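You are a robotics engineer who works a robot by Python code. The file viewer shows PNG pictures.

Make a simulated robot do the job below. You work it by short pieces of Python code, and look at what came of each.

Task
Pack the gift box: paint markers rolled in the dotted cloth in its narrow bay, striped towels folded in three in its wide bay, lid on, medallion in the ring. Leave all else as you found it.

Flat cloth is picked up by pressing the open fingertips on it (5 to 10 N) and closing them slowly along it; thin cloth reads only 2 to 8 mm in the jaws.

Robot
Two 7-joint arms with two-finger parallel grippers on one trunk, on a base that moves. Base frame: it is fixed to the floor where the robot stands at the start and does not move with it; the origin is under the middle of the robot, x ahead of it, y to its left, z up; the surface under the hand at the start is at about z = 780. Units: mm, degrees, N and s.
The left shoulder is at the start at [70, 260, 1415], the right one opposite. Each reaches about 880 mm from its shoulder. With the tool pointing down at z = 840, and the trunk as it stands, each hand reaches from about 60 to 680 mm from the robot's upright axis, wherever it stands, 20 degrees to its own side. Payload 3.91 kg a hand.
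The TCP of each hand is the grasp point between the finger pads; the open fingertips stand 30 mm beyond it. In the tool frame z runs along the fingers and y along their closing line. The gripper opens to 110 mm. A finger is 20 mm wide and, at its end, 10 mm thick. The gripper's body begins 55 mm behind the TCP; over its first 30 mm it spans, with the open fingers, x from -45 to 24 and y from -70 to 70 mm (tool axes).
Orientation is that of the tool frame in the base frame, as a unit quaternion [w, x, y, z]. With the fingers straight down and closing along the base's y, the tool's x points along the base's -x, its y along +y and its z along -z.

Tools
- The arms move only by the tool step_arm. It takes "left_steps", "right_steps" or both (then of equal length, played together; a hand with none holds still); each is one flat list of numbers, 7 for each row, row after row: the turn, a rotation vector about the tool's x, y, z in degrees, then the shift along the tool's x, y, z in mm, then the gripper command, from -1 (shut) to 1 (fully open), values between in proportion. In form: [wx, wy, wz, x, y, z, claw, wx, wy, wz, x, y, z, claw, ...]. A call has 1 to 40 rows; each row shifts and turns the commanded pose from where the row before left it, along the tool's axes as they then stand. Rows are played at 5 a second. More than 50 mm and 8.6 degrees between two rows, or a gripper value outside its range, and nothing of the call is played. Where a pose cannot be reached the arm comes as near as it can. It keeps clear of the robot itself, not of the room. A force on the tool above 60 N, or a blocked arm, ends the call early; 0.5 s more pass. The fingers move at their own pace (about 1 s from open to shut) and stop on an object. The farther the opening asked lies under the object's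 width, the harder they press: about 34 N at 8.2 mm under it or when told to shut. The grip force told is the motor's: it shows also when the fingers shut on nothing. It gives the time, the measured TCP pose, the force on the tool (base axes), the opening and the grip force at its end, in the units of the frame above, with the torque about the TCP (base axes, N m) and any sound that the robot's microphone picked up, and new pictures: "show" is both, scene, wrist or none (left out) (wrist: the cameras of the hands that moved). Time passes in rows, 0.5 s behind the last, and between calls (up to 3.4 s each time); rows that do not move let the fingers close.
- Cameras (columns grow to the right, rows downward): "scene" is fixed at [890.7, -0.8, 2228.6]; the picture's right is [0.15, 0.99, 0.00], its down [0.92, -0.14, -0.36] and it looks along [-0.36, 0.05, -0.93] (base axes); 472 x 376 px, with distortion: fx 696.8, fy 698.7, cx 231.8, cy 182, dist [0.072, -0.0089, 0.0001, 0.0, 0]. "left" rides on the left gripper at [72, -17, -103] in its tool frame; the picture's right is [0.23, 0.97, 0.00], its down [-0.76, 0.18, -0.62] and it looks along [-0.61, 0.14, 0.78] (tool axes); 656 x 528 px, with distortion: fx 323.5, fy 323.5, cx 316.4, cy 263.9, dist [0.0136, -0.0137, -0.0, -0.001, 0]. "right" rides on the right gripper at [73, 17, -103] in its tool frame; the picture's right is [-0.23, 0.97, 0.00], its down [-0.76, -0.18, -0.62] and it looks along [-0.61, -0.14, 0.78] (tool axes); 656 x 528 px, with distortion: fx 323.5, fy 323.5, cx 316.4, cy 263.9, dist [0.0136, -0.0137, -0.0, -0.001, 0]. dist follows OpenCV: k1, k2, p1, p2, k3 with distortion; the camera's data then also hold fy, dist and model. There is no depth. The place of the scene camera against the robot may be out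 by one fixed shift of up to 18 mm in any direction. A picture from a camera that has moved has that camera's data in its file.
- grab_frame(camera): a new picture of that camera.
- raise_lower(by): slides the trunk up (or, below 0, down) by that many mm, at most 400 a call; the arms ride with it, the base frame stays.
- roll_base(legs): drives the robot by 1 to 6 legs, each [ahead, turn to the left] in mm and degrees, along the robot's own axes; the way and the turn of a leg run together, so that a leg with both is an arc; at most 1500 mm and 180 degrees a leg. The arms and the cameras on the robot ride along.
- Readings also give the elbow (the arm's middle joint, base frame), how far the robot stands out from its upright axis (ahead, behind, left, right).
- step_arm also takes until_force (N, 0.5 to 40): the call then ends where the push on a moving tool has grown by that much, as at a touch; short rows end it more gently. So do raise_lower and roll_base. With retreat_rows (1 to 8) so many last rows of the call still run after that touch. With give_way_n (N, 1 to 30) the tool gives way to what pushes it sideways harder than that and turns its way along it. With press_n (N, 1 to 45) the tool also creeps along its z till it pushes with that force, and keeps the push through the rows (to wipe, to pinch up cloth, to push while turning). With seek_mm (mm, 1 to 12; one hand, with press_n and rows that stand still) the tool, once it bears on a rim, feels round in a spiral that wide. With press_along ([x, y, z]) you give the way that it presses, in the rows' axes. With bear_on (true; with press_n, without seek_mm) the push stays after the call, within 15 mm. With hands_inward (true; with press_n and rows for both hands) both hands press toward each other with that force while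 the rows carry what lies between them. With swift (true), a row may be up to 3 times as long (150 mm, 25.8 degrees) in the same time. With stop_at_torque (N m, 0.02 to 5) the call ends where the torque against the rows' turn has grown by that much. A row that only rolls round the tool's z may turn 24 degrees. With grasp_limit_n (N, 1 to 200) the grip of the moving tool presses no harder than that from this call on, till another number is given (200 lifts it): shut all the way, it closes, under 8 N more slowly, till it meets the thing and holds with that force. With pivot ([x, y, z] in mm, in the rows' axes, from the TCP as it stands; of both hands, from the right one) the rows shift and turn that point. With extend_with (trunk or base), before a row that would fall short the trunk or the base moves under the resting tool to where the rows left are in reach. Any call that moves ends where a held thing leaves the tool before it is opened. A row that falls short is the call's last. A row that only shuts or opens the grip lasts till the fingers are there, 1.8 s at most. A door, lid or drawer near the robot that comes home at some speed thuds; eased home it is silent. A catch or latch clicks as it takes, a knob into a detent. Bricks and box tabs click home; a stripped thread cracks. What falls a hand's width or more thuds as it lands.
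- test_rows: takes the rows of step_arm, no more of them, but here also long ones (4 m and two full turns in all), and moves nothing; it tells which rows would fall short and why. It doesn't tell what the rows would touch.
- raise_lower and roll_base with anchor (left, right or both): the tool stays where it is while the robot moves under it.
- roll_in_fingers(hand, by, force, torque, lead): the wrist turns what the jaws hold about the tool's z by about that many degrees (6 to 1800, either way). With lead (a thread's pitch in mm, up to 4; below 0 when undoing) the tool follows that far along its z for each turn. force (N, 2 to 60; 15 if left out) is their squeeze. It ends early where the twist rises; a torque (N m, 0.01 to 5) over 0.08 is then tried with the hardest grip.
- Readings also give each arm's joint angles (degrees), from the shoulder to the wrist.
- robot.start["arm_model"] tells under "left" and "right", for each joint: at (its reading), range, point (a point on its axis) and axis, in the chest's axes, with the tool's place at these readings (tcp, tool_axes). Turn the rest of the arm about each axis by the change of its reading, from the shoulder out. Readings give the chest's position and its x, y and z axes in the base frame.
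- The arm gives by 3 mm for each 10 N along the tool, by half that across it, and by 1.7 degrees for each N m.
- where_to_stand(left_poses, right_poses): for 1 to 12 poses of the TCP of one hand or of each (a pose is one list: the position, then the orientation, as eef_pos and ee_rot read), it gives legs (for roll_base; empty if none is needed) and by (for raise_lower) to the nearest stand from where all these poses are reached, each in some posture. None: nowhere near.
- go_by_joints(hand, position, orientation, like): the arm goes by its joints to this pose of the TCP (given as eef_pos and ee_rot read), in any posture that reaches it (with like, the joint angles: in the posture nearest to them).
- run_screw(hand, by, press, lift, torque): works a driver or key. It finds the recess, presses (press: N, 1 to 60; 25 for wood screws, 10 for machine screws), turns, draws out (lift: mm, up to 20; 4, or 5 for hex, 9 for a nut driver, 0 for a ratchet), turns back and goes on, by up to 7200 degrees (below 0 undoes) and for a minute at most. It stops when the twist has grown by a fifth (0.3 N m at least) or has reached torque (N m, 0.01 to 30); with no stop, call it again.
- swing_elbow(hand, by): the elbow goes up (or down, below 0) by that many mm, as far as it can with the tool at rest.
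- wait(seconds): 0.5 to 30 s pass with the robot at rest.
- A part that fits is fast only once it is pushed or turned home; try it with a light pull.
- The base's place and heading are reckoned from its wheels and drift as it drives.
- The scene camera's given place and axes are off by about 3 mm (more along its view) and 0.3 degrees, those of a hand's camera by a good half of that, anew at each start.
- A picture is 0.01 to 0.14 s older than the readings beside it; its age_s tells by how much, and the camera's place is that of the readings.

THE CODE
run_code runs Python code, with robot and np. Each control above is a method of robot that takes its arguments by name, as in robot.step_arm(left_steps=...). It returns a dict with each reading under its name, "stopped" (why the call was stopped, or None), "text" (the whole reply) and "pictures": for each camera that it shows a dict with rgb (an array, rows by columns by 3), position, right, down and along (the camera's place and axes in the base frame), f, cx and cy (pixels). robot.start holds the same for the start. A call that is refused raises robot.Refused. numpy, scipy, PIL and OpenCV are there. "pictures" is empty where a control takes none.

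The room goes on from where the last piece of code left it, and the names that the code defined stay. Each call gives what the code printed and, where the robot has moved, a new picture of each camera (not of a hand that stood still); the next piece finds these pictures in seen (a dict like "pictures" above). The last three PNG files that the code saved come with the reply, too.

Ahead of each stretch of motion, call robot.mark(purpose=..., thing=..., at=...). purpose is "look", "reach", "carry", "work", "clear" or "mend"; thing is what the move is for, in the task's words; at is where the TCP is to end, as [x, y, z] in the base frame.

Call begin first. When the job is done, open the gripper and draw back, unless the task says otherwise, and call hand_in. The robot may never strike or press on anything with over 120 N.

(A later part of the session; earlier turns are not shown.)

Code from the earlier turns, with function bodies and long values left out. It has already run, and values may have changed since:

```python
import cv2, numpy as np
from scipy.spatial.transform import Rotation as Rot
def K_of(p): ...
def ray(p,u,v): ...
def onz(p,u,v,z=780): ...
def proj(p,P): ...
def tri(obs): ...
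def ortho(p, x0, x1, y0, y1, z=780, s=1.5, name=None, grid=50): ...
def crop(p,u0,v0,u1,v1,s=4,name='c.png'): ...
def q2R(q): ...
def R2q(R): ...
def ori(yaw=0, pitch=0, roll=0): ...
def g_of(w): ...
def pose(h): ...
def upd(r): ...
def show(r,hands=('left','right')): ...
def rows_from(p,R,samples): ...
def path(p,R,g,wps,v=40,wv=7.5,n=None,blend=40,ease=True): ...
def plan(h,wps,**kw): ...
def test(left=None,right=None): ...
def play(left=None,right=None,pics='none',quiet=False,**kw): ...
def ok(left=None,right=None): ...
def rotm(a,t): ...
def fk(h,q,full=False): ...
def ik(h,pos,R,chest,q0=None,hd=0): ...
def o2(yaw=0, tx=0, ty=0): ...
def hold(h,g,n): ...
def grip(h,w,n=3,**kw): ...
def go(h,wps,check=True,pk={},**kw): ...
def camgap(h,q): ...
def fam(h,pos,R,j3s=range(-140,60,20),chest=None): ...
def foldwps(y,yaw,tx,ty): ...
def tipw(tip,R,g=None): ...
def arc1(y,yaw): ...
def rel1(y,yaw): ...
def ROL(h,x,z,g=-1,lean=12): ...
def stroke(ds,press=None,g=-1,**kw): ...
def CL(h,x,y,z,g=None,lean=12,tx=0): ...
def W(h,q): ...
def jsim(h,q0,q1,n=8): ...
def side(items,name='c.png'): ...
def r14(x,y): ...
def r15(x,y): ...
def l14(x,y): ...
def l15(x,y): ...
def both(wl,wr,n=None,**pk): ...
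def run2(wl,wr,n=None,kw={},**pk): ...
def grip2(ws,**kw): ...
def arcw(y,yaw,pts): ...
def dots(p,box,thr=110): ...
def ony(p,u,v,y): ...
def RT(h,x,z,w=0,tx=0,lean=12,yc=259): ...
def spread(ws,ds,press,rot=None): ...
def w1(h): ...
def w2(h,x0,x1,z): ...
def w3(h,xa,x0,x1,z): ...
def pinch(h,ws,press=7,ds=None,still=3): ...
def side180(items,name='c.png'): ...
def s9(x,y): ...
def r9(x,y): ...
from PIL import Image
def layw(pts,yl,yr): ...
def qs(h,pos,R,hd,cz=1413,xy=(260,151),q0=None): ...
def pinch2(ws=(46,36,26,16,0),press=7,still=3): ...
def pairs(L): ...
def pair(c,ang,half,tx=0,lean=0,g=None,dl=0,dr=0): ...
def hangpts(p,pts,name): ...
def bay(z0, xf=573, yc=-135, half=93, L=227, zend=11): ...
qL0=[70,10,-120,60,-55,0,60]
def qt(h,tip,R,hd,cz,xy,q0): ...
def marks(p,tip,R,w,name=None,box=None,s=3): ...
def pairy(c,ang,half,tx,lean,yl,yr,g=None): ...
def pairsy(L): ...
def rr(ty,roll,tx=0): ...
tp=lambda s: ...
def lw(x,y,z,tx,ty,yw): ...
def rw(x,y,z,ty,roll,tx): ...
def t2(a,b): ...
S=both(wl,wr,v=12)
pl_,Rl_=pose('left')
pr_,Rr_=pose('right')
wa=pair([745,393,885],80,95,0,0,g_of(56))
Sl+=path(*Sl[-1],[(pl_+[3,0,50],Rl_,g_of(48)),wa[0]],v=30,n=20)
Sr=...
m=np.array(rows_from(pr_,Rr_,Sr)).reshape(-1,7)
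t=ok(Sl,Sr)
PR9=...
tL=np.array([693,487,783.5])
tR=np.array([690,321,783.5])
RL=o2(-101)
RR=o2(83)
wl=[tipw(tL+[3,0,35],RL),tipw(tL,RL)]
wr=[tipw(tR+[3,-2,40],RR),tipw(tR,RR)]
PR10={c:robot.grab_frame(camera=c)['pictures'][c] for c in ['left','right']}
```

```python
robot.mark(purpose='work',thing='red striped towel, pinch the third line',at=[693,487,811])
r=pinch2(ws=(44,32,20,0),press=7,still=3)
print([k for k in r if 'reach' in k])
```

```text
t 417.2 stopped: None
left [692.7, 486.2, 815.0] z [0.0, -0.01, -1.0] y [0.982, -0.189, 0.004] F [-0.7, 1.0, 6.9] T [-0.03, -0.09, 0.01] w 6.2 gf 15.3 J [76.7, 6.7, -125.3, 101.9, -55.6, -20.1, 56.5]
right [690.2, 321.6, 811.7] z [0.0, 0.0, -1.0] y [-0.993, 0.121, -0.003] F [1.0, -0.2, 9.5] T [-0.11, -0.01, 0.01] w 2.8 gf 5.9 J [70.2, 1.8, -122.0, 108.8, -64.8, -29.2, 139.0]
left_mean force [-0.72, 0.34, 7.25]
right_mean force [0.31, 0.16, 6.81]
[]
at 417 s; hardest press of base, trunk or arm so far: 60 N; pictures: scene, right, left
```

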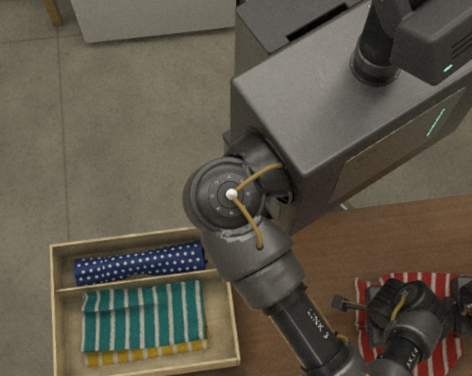

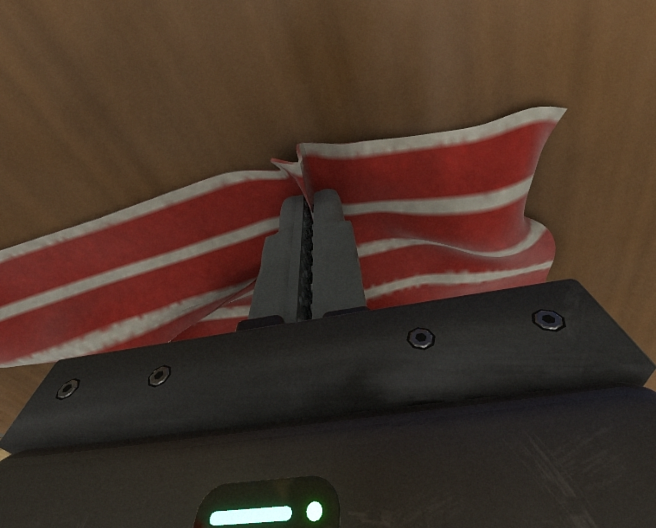

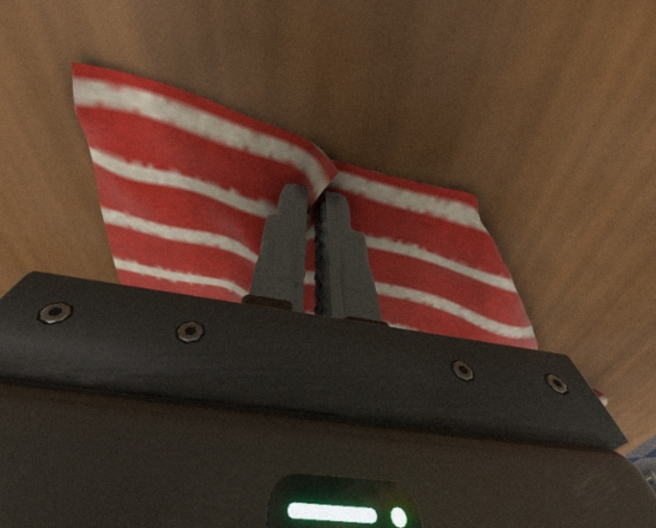

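```python
p=robot.grab_frame(camera='left')['pictures']['left']
a=cv2.resize(PR10['left']['rgb'][100:300,200:560],None,fx=4,fy=4,interpolation=cv2.INTER_CUBIC);b=cv2.resize(p['rgb'][100:300,200:560],None,fx=4,fy=4,interpolation=cv2.INTER_CUBIC)
Image.fromarray(np.clip(np.vstack([a,b])*1.3,0,255).astype(np.uint8)).save('f1.png')
a=cv2.resize(PR9['left']['rgb'][20:330,0:500],None,fx=3,fy=3,interpolation=cv2.INTER_CUBIC)
Image.fromarray(np.clip(a*1.2,0,255).astype(np.uint8)).save('f2.png')
r=upd(robot.wait(seconds=0.5)) if False else None
```

```text
at 417 s; hardest press of base, trunk or arm so far: 60 N; pictures: f1.png, f2.png
```

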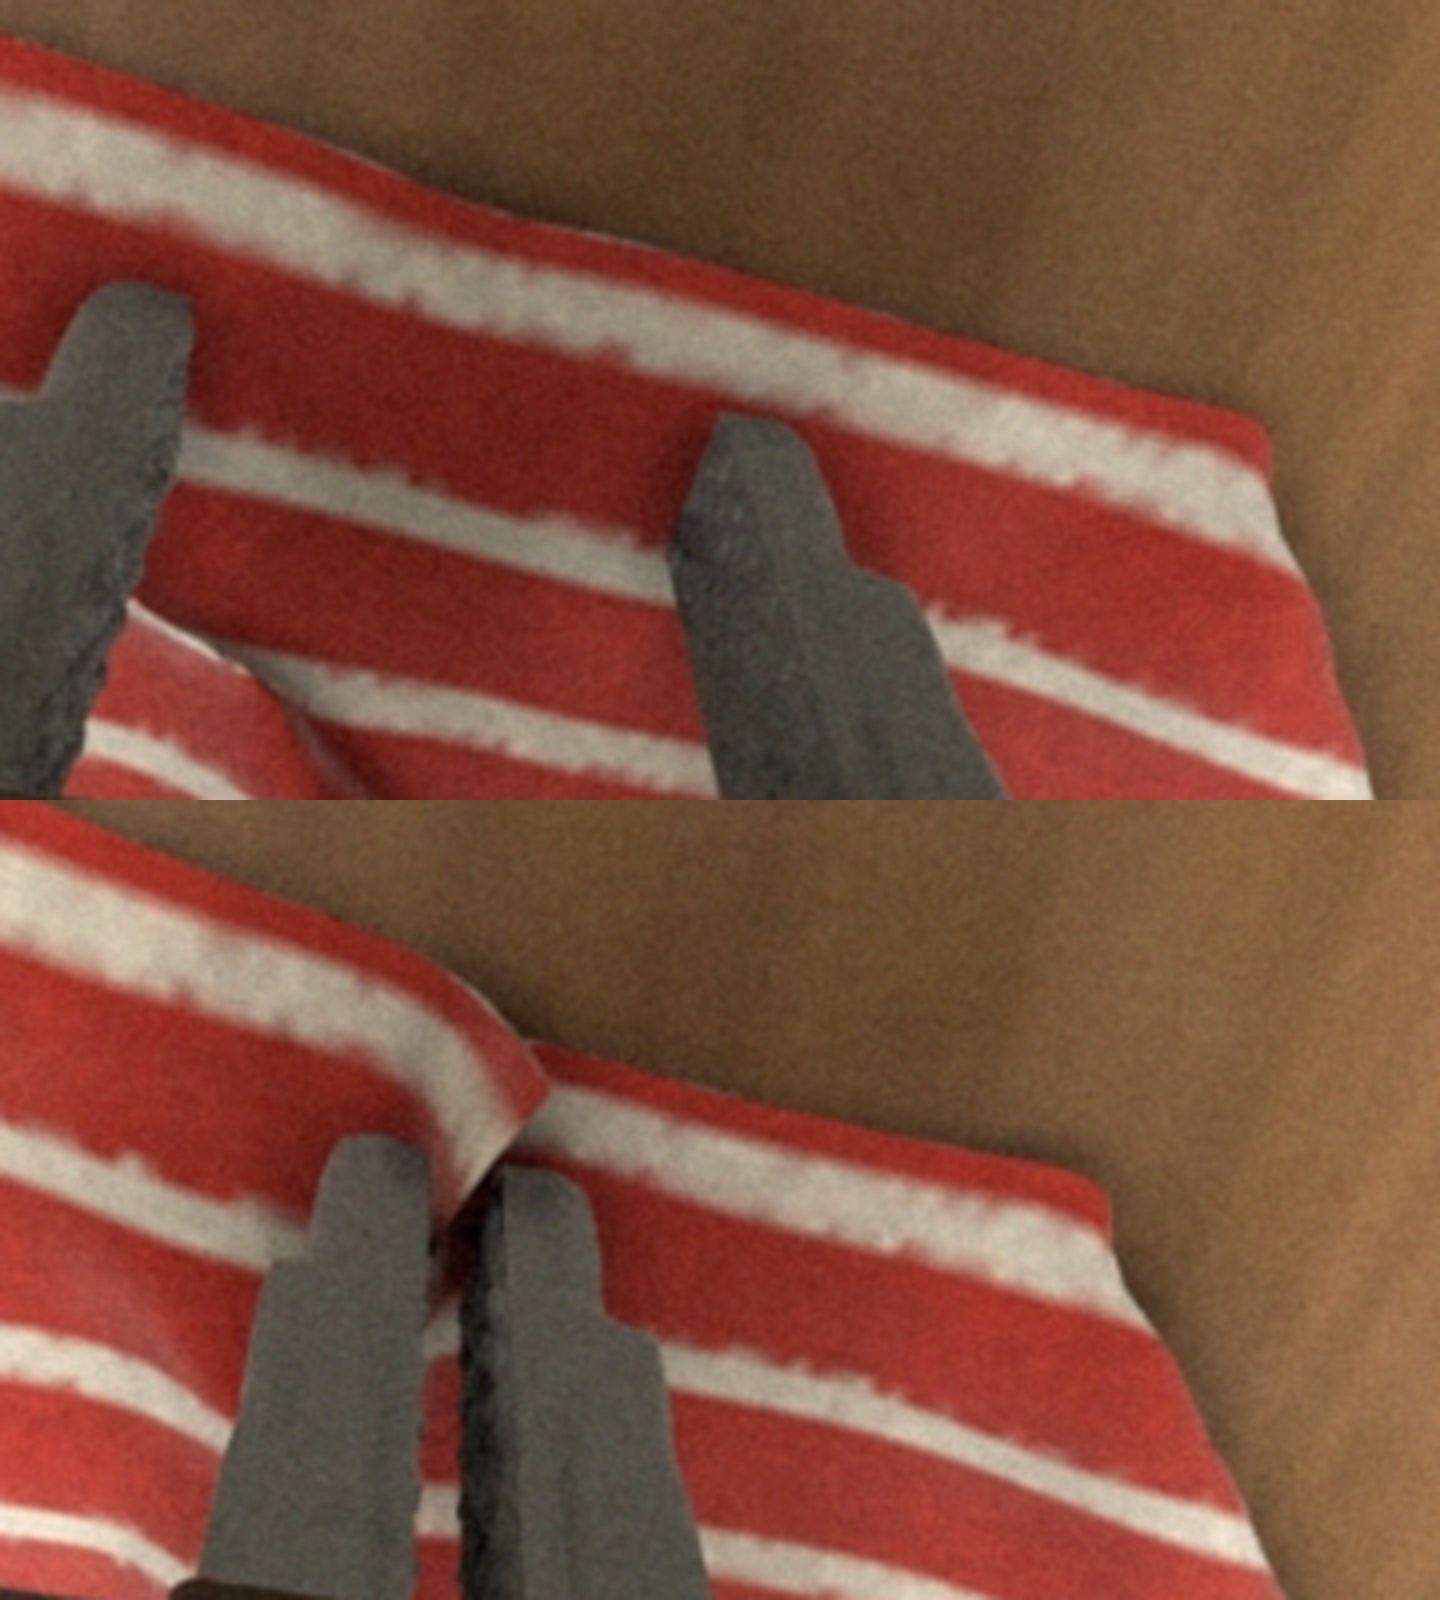

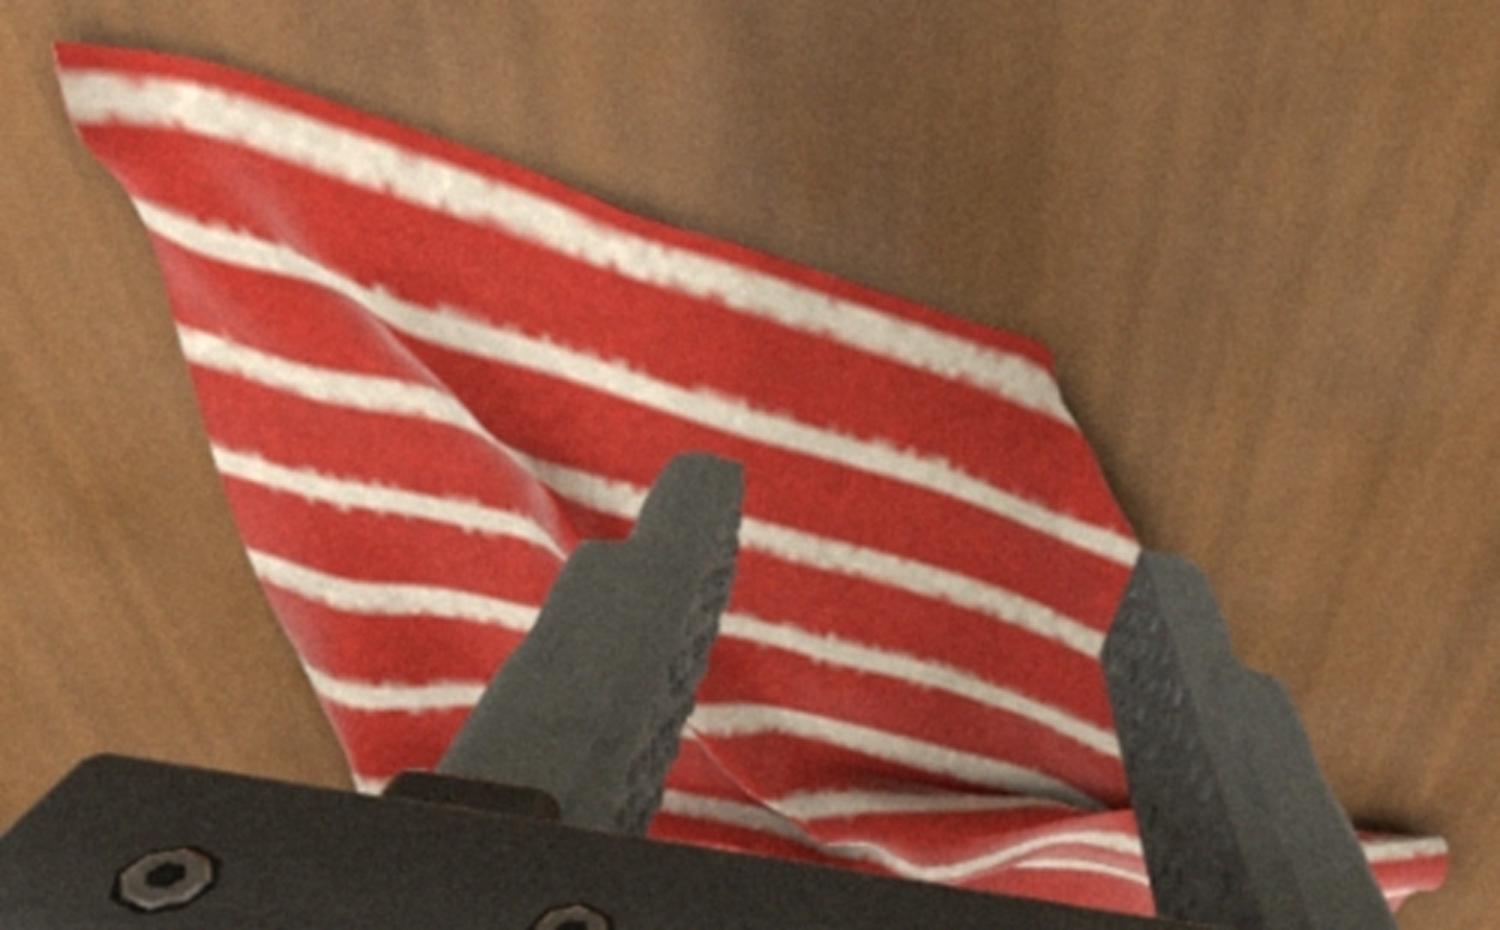

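```python
robot.mark(purpose='carry',thing='red striped towel to the wide bay',at=[705,490,880])
wl,wr=pairs([([693,404,800],88,83,0,0,None,-9,-5),([702,402,850],88,90,0,0,None,-4,-2)])
r=run2(wl,wr,v=15)
```

```text
t 419.0 stopped: None
left [705.6, 491.7, 878.0] z [0.0, 0.0, -1.0] y [0.995, -0.105, 0.001] F [0.2, -0.2, -0.6] T [-0.04, 0.05, -0.03] w 2.5 gf 34.3 J [83.5, 7.9, -120.4, 108.5, -62.0, -15.8, 66.6]
right [699.7, 311.8, 877.4] z [0.0, 0.0, -1.0] y [-0.997, 0.072, 0.0] F [-0.2, 0.5, 0.0] T [-0.01, -0.04, 0.0] w 2.8 gf 5.0 J [77.8, 3.5, -117.9, 120.2, -70.6, -24.8, 145.4]
at 419 s; hardest press of base, trunk or arm so far: 60 N; pictures: scene, right, left
```

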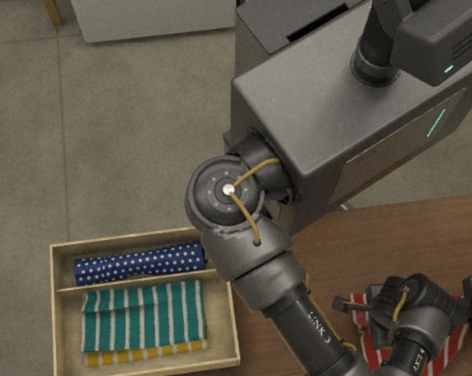

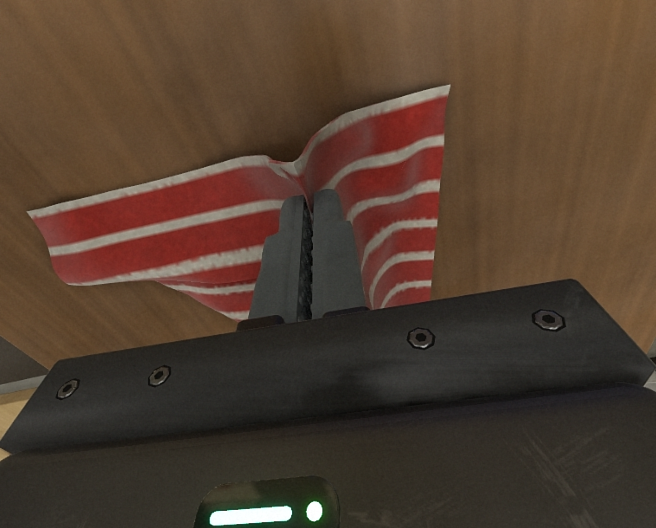

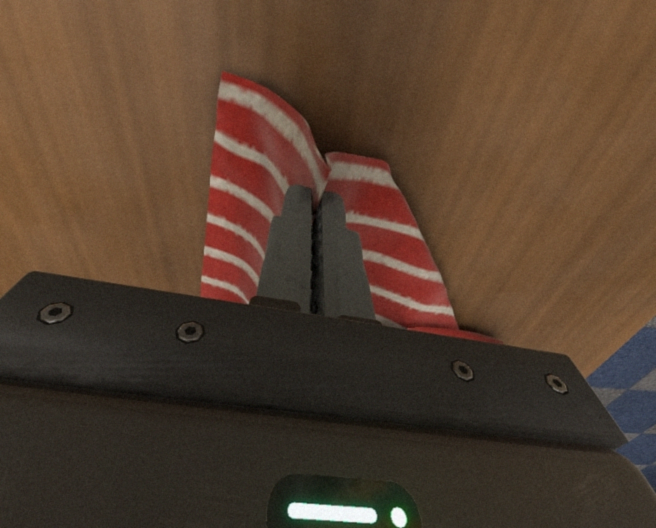

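```python
qLh=[100,5,-110,115,-68,5,140];qRh=[100,10,-115,100,-65,10,50]
for xy,hd,cz in[((334,252),-45,1313),((350,235),-42,1313),((320,200),-40,1313)]:
    print(xy,hd,cz)
    for x,z in[(600,1135),(570,1075),(704,915),(590,825)]:
        print('   ',x,z,qt('left',[x,-36,z],o2(-90),hd,cz,xy,qLh),qt('right',[x,-229,z],o2(90),hd,cz,xy,qRh))
    for c2 in (1313,1250):
        print('   lid',c2,qt('left',[893,-132,790],o2(-135),hd,c2,xy,qL0),qt('left',[592,-133,880],o2(-135),hd,c2,xy,qLh),'med',qt('left',[487,87,781],o2(-135),hd,c2,xy,qLh))
```

```text
(334, 252) -45 1313
    600 1135 ([112, -1, -91, 111, -81, 20, 158], 0.0) ([117, 19, -111, 99, -74, 24, 34], 0.0)
    570 1075 ([106, -6, -95, 112, -77, 12, 164], 0.0) ([113, 22, -115, 107, -69, 16, 38], 0.0)
    704 915 ([90, 6, -112, 98, -68, -3, 136], 0.0) ([91, 0, -120, 63, -63, 14, 21], 0.0)
    590 825 ([80, -8, -119, 93, -63, -12, 146], 0.0) ([80, 17, -115, 83, -61, -6, 22], 0.0)
   lid 1313 ([72, -11, -145, 18, -47, 37, 54], 14.1) ([76, -14, -99, 68, -80, -11, 83], 0.0) med ([66, -14, -125, 108, -70, -31, 124], 0.0)
   lid 1250 ([82, -9, -144, 30, -49, 38, 57], 0.0) ([85, -14, -99, 76, -81, -3, 90], 0.0) med ([75, -17, -120, 119, -74, -25, 136], 0.0)
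(350, 235) -42 1313
    600 1135 ([111, -5, -88, 112, -82, 19, 161], 0.0) ([120, 24, -112, 109, -72, 22, 41], 0.0)
    570 1075 ([104, -10, -91, 113, -81, 11, 165], 0.0) ([115, 27, -116, 116, -68, 14, 45], 0.0)
    704 915 ([90, 3, -112, 100, -68, -4, 138], 0.0) ([91, 8, -116, 76, -65, 7, 27], 0.0)
    590 825 ([78, -11, -118, 94, -66, -14, 147], 0.0) ([80, 22, -116, 93, -61, -10, 28], 0.0)
   lid 1313 ([72, -14, -145, 18, -48, 37, 53], 8.3) ([81, -19, -109, 73, -72, -3, 89], 0.0) med ([65, -18, -127, 109, -71, -31, 126], 0.0)
   lid 1250 ([80, -11, -131, 27, -60, 28, 47], 0.0) ([87, -17, -103, 79, -78, 0, 93], 0.0) med ([71, -20, -119, 119, -79, -26, 138], 0.0)
(320, 200) -40 1313
    600 1135 ([111, 0, -88, 118, -81, 19, 160], 0.0) ([118, 21, -109, 109, -74, 22, 47], 0.0)
    570 1075 ([104, -5, -91, 120, -81, 11, 165], 0.0) ([114, 23, -113, 116, -68, 14, 51], 0.0)
    704 915 ([91, 7, -113, 104, -67, -5, 135], 0.0) ([92, 4, -118, 74, -63, 9, 32], 0.0)
    590 825 ([78, -6, -118, 99, -66, -16, 145], 0.0) ([80, 18, -116, 93, -61, -10, 34], 0.0)
   lid 1313 ([72, -12, -145, 18, -48, 37, 50], 5.7) ([82, -14, -110, 81, -71, -5, 91], 0.0) med ([65, -13, -127, 115, -72, -35, 125], 0.0)
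   lid 1250 ([79, -8, -126, 27, -63, 24, 39], 0.0) ([89, -13, -105, 87, -76, 0, 95], 0.0) med ([73, -17, -123, 125, -76, -29, 139], 0.0)
at 419 s; hardest press of base, trunk or arm so far: 60 N; pictures: none, as the robot has not moved
```

```python
wl,wr=pairs([([735,398,980],98,94),([780,388,1085],122,94.5),([835,370,1128],155,94.5,0,0,None,-6,0)])
S=both(wl,wr,v=30);t=ok(**S);print(len(S['left']),t)
if 'every row' in t:
    r=play(**S)
```

```text
15 every row is in reach
t 422.7 stopped: None
left [750.0, 409.3, 1157.1] z [-0.0, 0.0, -1.0] y [0.518, 0.855, 0.003] F [1.1, -0.3, -0.2] T [-0.06, -0.07, -0.02] w 2.5 gf 34.0 J [117.9, -0.7, -101.0, 112.3, -69.0, 21.6, 147.3]
right [919.9, 331.1, 1158.7] z [0.0, -0.0, -1.0] y [-0.422, -0.907, -0.001] F [-1.6, 0.7, -0.4] T [0.01, -0.02, 0.0] w 2.8 gf 5.7 J [120.0, 18.2, -116.3, 103.1, -68.0, 23.9, 43.7]
at 423 s; hardest press of base, trunk or arm so far: 60 N; pictures: scene, right, left
```

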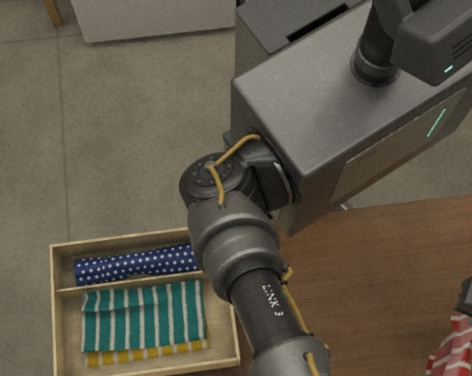

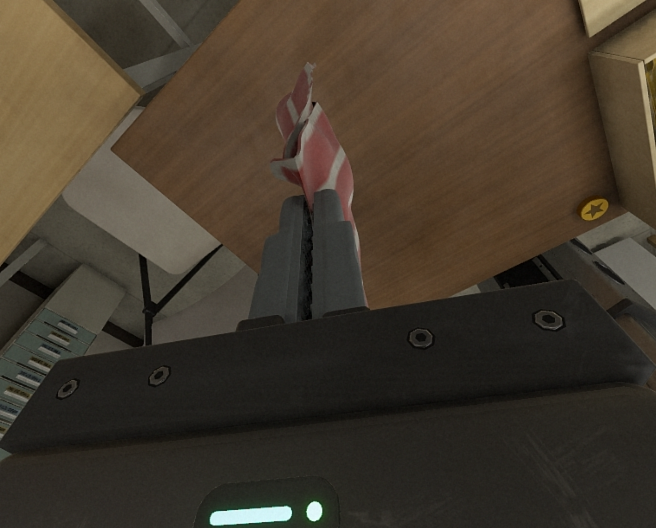

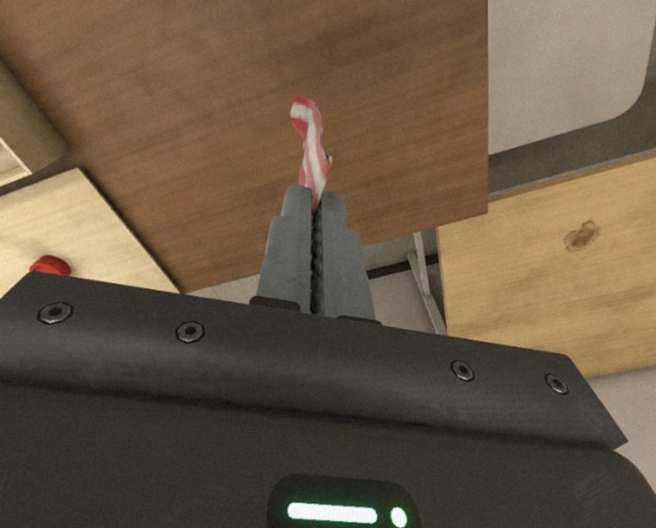

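```python
PR11={c:robot.grab_frame(camera=c)['pictures'][c] for c in ['scene','left','right']}
side([(PR11['right'],250,40,380,240,4),(PR11['left'],270,70,360,220,5),(PR11['scene'],400,290,472,376,9)],'f1.png')
```

```text
at 425 s; hardest press of base, trunk or arm so far: 60 N; pictures: f1.png
```

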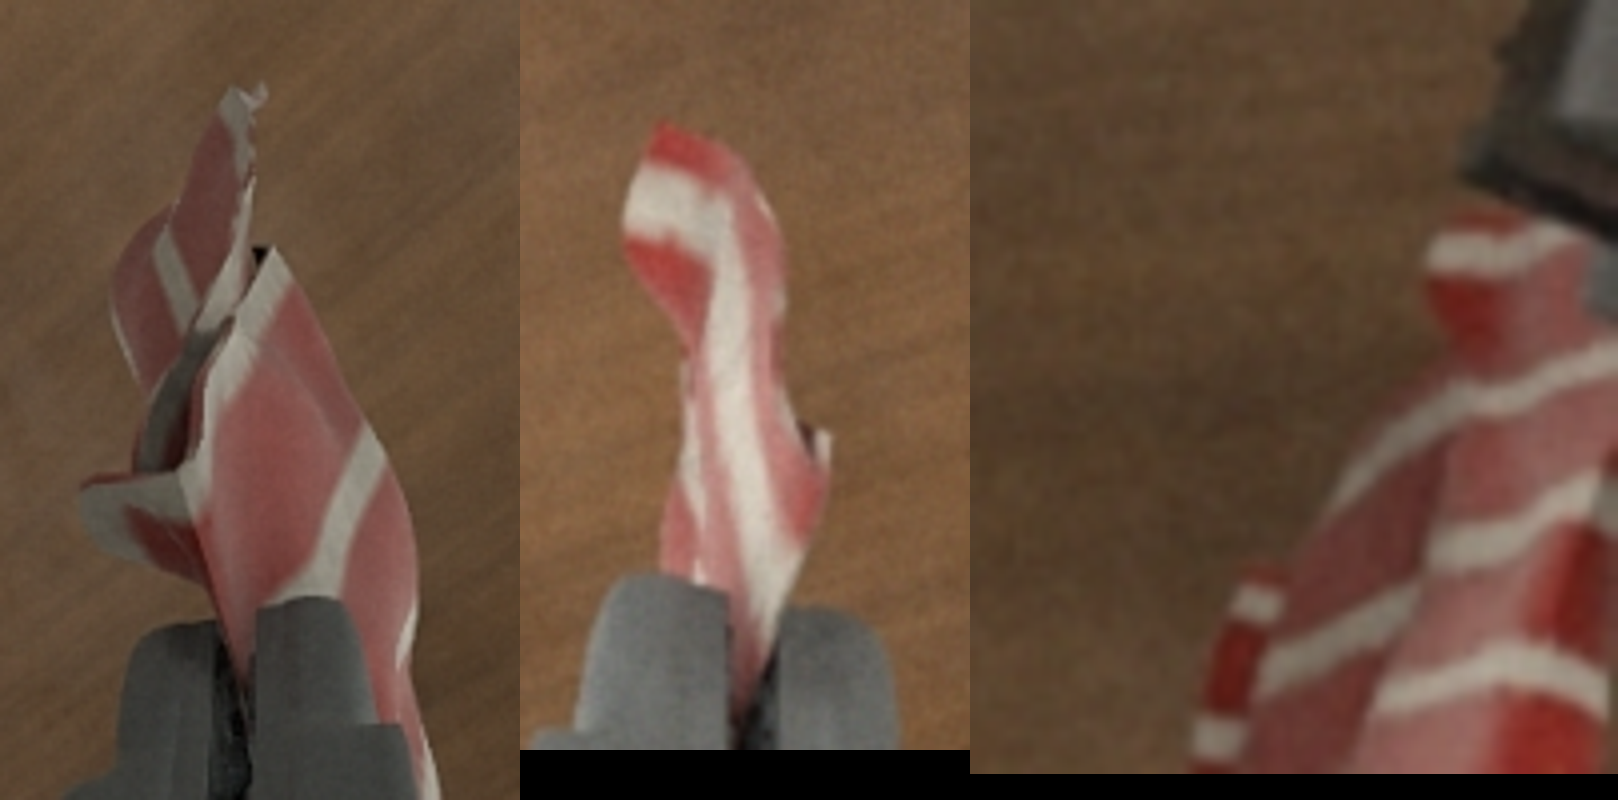

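```python
ps=PR11['scene'];c=np.array([835,370]);u=np.array([np.cos(np.radians(155)),np.sin(np.radians(155))]);f=np.array([u[1],-u[0]])
def loc(X): return [round(float((X[:2]-c)@f)),round(float((X[:2]-c)@u)),round(float(X[2]))]
for z in (900,930,960):
    X=onz(ps,432,353.3,z)+[0,5,0];print('D',loc(X),proj(PR11['left'],[X]).round())
print('flap corner',loc(tri([(ps,454.5,314.3),(PR11['left'],298.6,94.6)])[0]))
for z in (900,930): print('right low',loc(onz(PR11['right'],316,61,z)),'bulge',loc(onz(PR11['right'],278,112,z)))
print('right flap',loc(onz(PR11['right'],318,102,1035)))
```

```text
D [-3, 70, 900] [[309. 124.]]
D [-10, 64, 930] [[301. 139.]]
D [-17, 58, 960] [[292. 155.]]
flap corner [-13, 120, 1022]
right low [-6, -126, 900] bulge [43, -91, 900]
right low [-7, -129, 930] bulge [38, -97, 930]
right flap [-6, -119, 1035]
at 425 s; hardest press of base, trunk or arm so far: 60 N; pictures: none, as the robot has not moved
```

```python
r=upd(robot.roll_base(legs=[[-58,-69.5]]));show(r);print(r['robot x, y, heading'])
```

```text
t 428.4 stopped: None
left [612.4, -37.1, 1156.8] z [0.0, 0.0, -1.0] y [0.978, -0.209, 0.003] F [0.4, -0.4, -0.7] T [0.01, 0.05, 0.04] w 2.5 gf 34.4 J [117.8, -0.6, -101.0, 112.3, -69.0, 21.5, 147.3]
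right [594.4, -222.9, 1158.3] z [-0.0, -0.0, -1.0] y [-0.995, 0.103, -0.0] F [-0.2, 0.4, -0.2] T [-0.02, -0.04, 0.0] w 2.8 gf 5.4 J [119.9, 18.1, -116.3, 103.0, -68.0, 23.8, 43.7]
[334.4, 249.4, -45.2]
at 429 s; hardest press of base, trunk or arm so far: 60 N; pictures: scene, right, left
```

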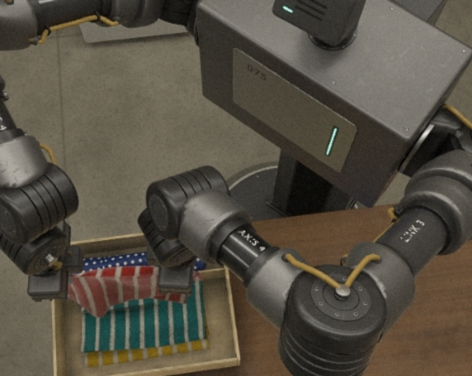

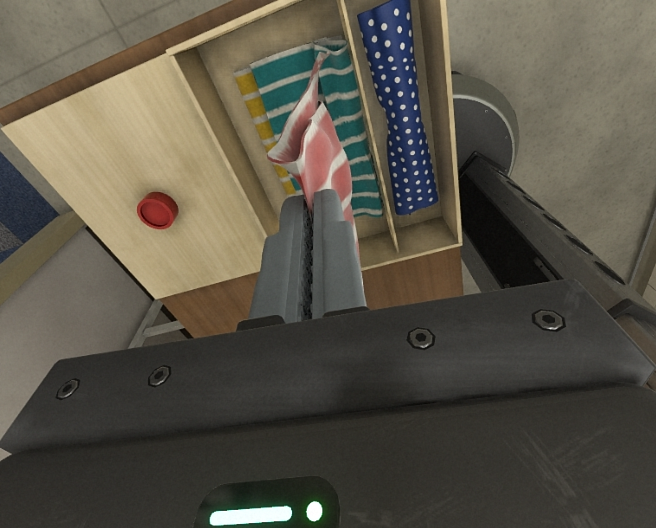

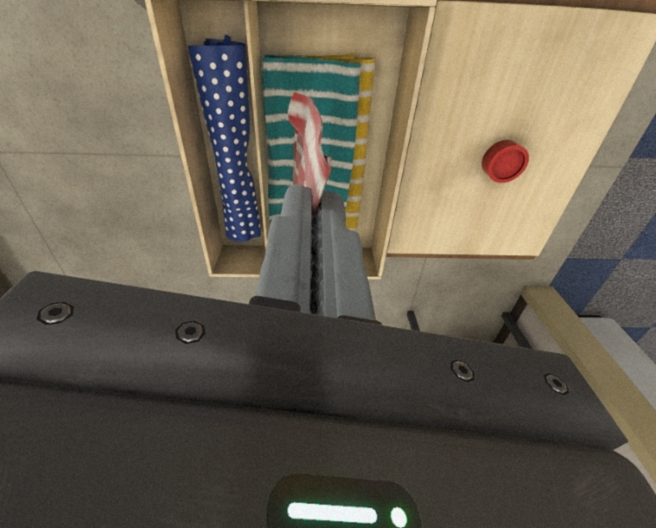

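```python
PR12={c:robot.grab_frame(camera=c)['pictures'][c] for c in ['scene','left','right']}
pl,pr,ps=PR12['left'],PR12['right'],PR12['scene']
side([(ps,50,240,240,340,6)],'f1.png')
a=ortho(pr,520,760,-330,60,805,2.2);b=ortho(pl,520,760,-330,60,805,2.2)
Image.fromarray(np.hstack([a,b])).save('f2.png')
```

```text
at 431 s; hardest press of base, trunk or arm so far: 60 N; pictures: f1.png, f2.png
```

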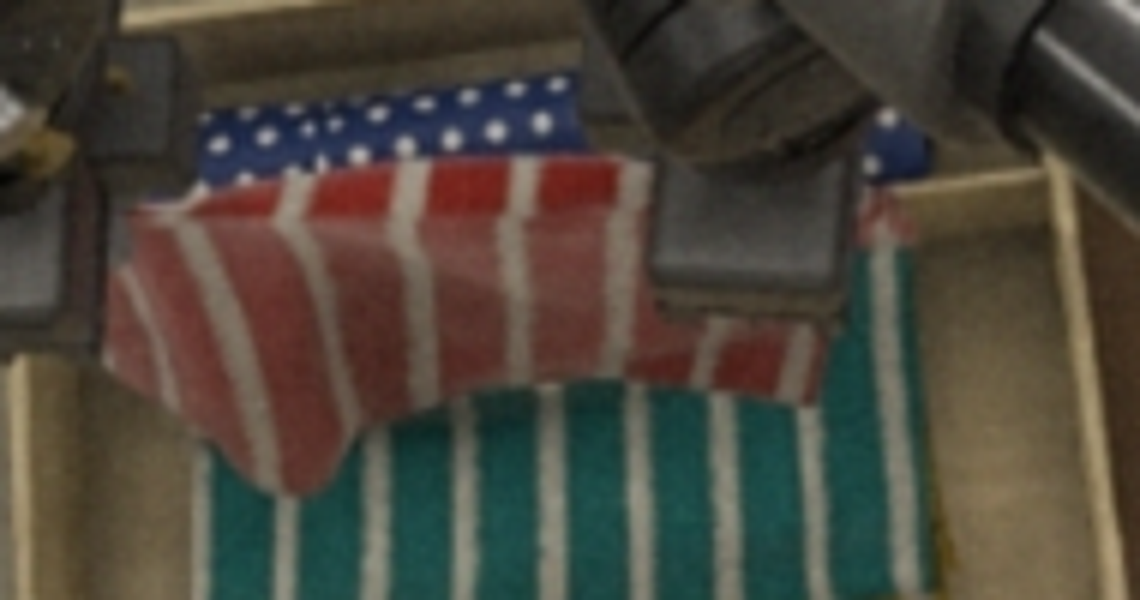

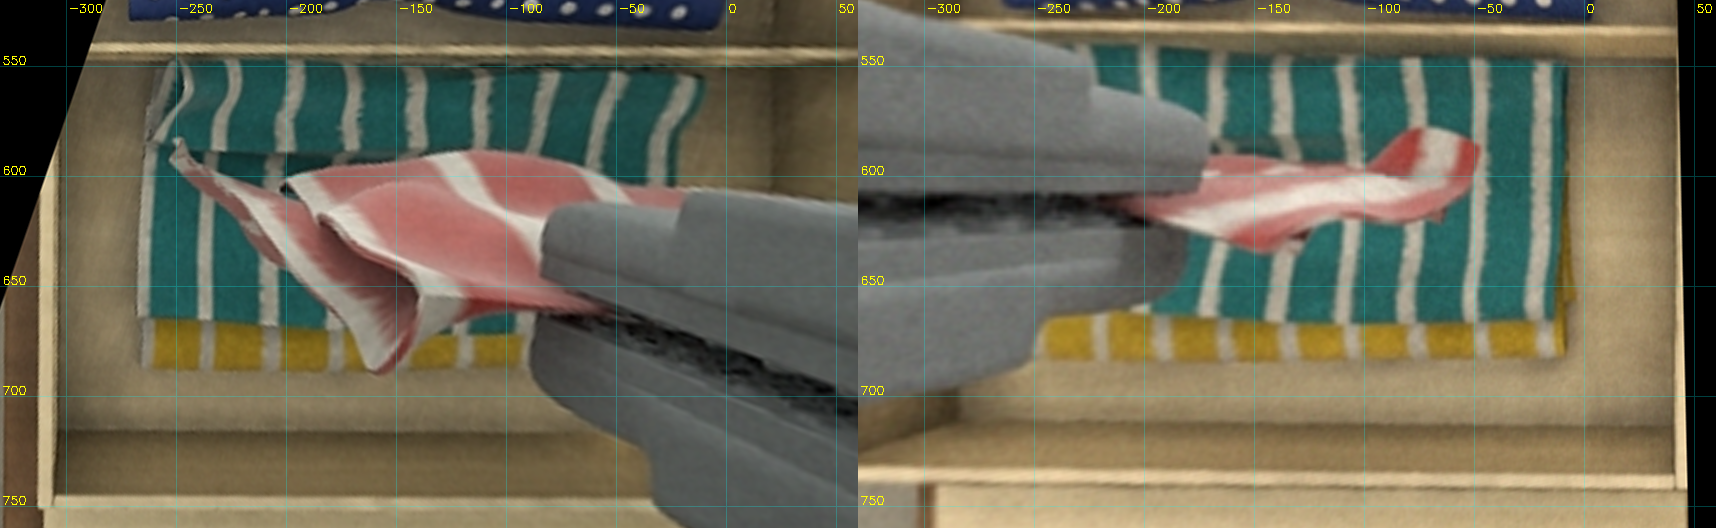

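```python
hf=94.5
L1=[([572,-114,1085],90,hf,0,0,None,-4,0),([562,-112,1042],90,hf,0,0,None,-3,0),([612,-120,1024],90,hf,-4),([660,-129,974],90,hf,-6),([704,-133,920],90,hf,0)]
wl,wr=pairs(L1)
robot.mark(purpose='work',thing='red striped towel, fold in three in the wide bay',at=list(wl[-1][0]))
r=run2(wl,wr,v=19,blend=12)
PR13={c:robot.grab_frame(camera=c)['pictures'][c] for c in ['scene','left','right']}
a=ortho(PR13['right'],530,740,-320,-60,810,2.5);b=ortho(PR13['left'],530,740,-200,60,810,2.5)
Image.fromarray(np.hstack([a,b])).save('f2.png')
```

```text
t 435.2 stopped: None
left [704.0, -37.9, 950.2] z [-0.0, -0.01, -1.0] y [1.0, -0.003, -0.003] F [-0.1, -1.6, -0.1] T [-0.06, -0.01, -0.02] w 2.5 gf 33.9 J [95.2, 4.4, -119.7, 100.5, -60.0, -0.1, 139.5]
right [704.2, -227.3, 949.9] z [0.0, 0.0, -1.0] y [-1.0, -0.003, -0.003] F [0.2, 2.1, -0.3] T [0.0, 0.02, 0.0] w 2.8 gf 5.5 J [94.4, -0.6, -126.5, 66.8, -57.1, 17.6, 26.0]
at 436 s; hardest press of base, trunk or arm so far: 60 N; pictures: scene, right, left, f2.png
```

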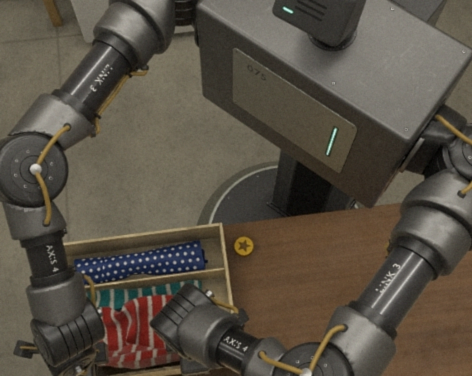

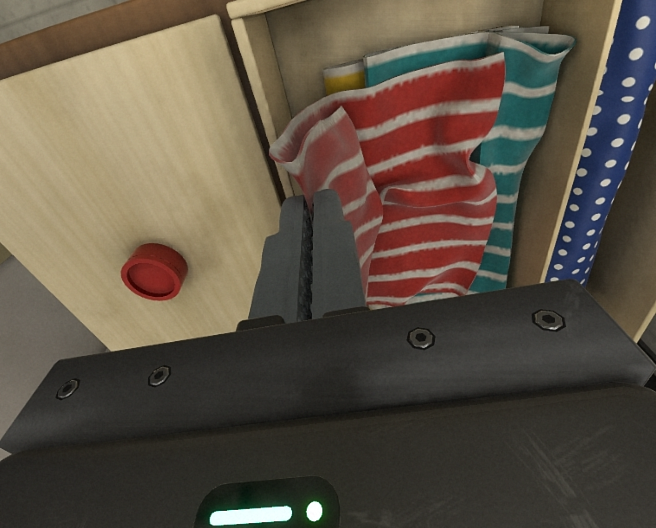

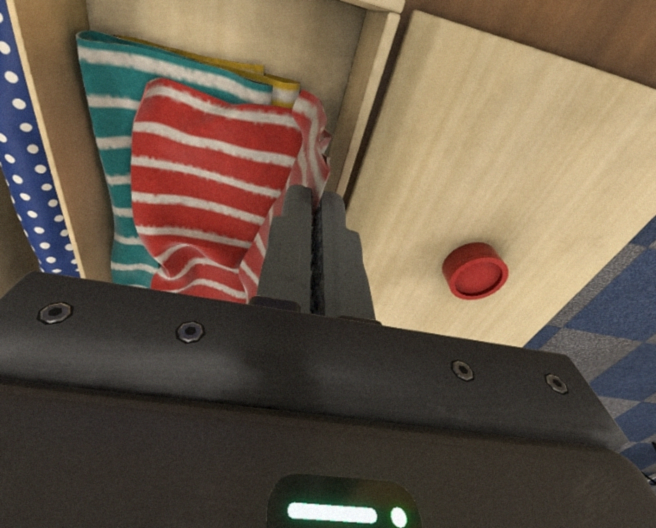

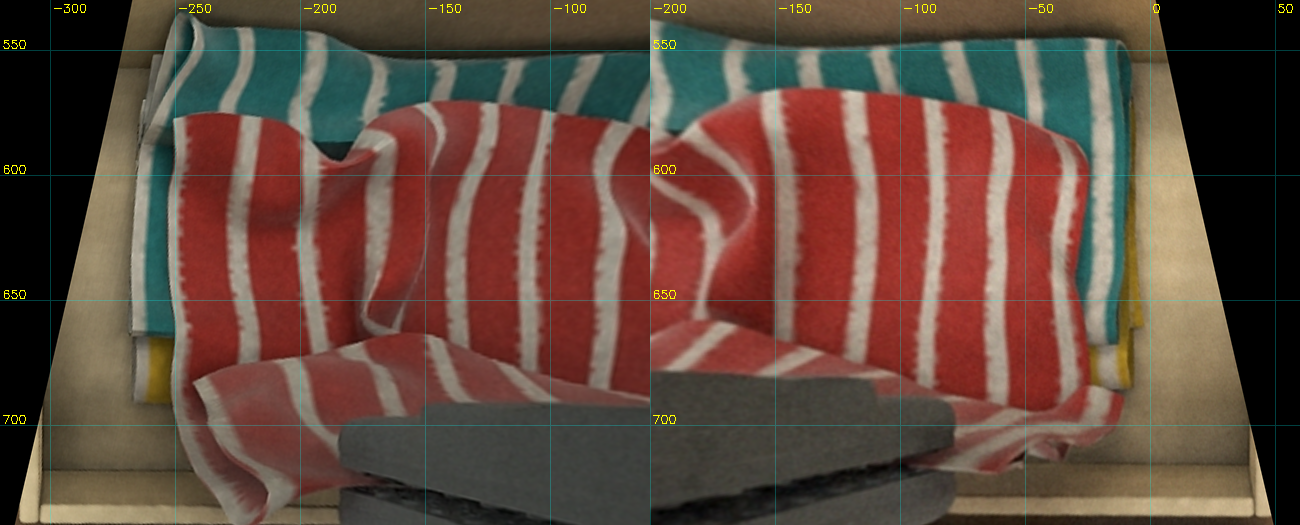

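```python
side([(PR13['left'],60,20,240,200,5),(PR13['right'],420,10,600,190,5)],'f1.png')
print('teal loop top',tri([(PR13['right'],572,40),(PR12['right'],340,43)]) )
s=robot.grab_frame(camera='scene')['pictures']['scene'];crop(s,60,260,240,376,7,'f2.png')
```

```text
teal loop top (array([ 555.5, -255. ,  841.6]), array([0.4, 0.4]))
at 436 s; hardest press of base, trunk or arm so far: 60 N; pictures: f1.png, f2.png
```

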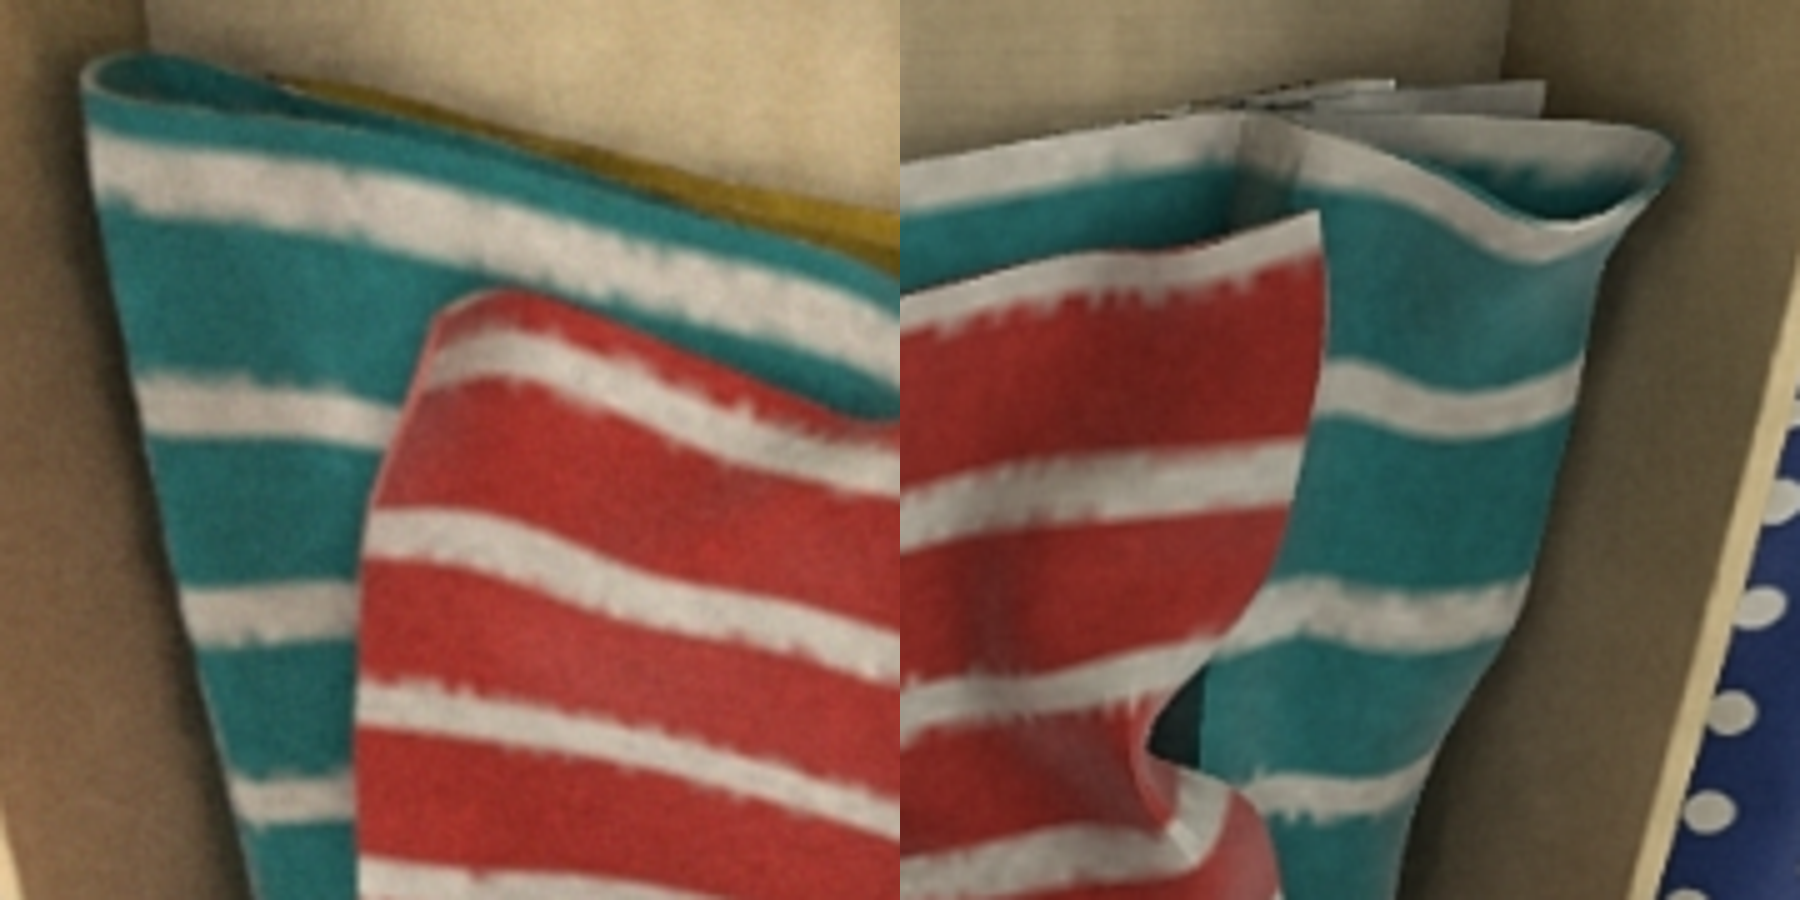

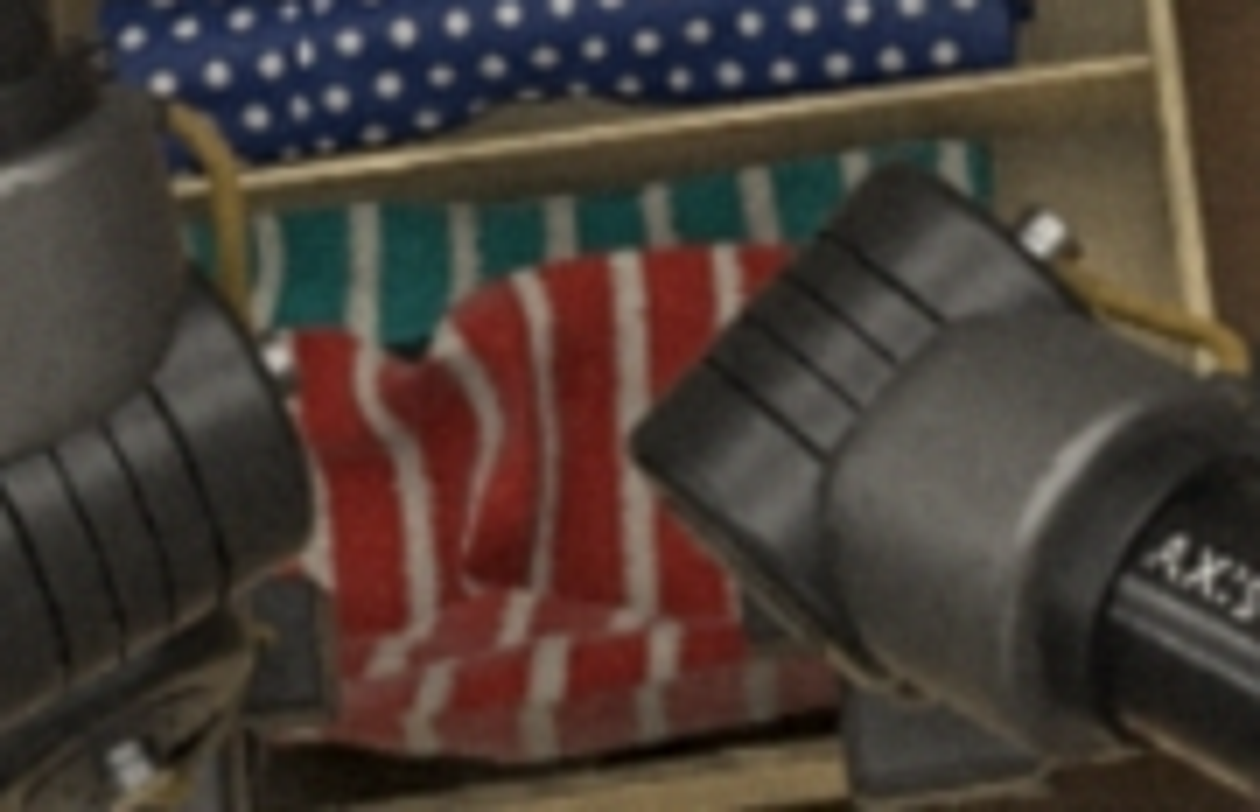

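```python
hf=94;yb=-135
L2=[([698,-134,903],90,hf,3),([670,yb,901],90,hf,8),([640,yb,889],90,hf,10),([616,yb,867],90,hf,9),([601,yb,843],90,hf,8),([596,yb,827],90,hf,8)]
wl,wr=pairs(L2)
r=run2(wl,wr,v=18,blend=10)
p1=robot.grab_frame(camera='right')['pictures']['right'];p2=robot.grab_frame(camera='left')['pictures']['left']
a=cv2.resize(p1['rgb'][100:240,80:420],None,fx=4,fy=4,interpolation=cv2.INTER_CUBIC);b=cv2.resize(p2['rgb'][105:245,200:540],None,fx=4,fy=4,interpolation=cv2.INTER_CUBIC)
Image.fromarray(np.clip(np.vstack([a,b])*1.5,0,255).astype(np.uint8)).save('f1.png')
```

```text
t 438.8 stopped: None
left [591.2, -41.7, 856.3] z [0.14, 0.01, -0.99] y [0.99, 0.001, 0.141] F [0.3, -0.1, -0.2] T [-0.04, 0.06, -0.01] w 2.5 gf 34.0 J [78.5, -13.5, -119.5, 90.3, -70.6, -15.1, 150.8]
right [591.0, -229.4, 857.2] z [0.14, 0.0, -0.99] y [-0.991, 0.004, -0.137] F [-0.5, 0.9, -0.1] T [-0.06, -0.08, 0.0] w 2.8 gf 4.7 J [83.2, 19.9, -122.2, 91.0, -48.3, -10.3, 25.0]
at 439 s; hardest press of base, trunk or arm so far: 60 N; pictures: scene, right, left, f1.png
```

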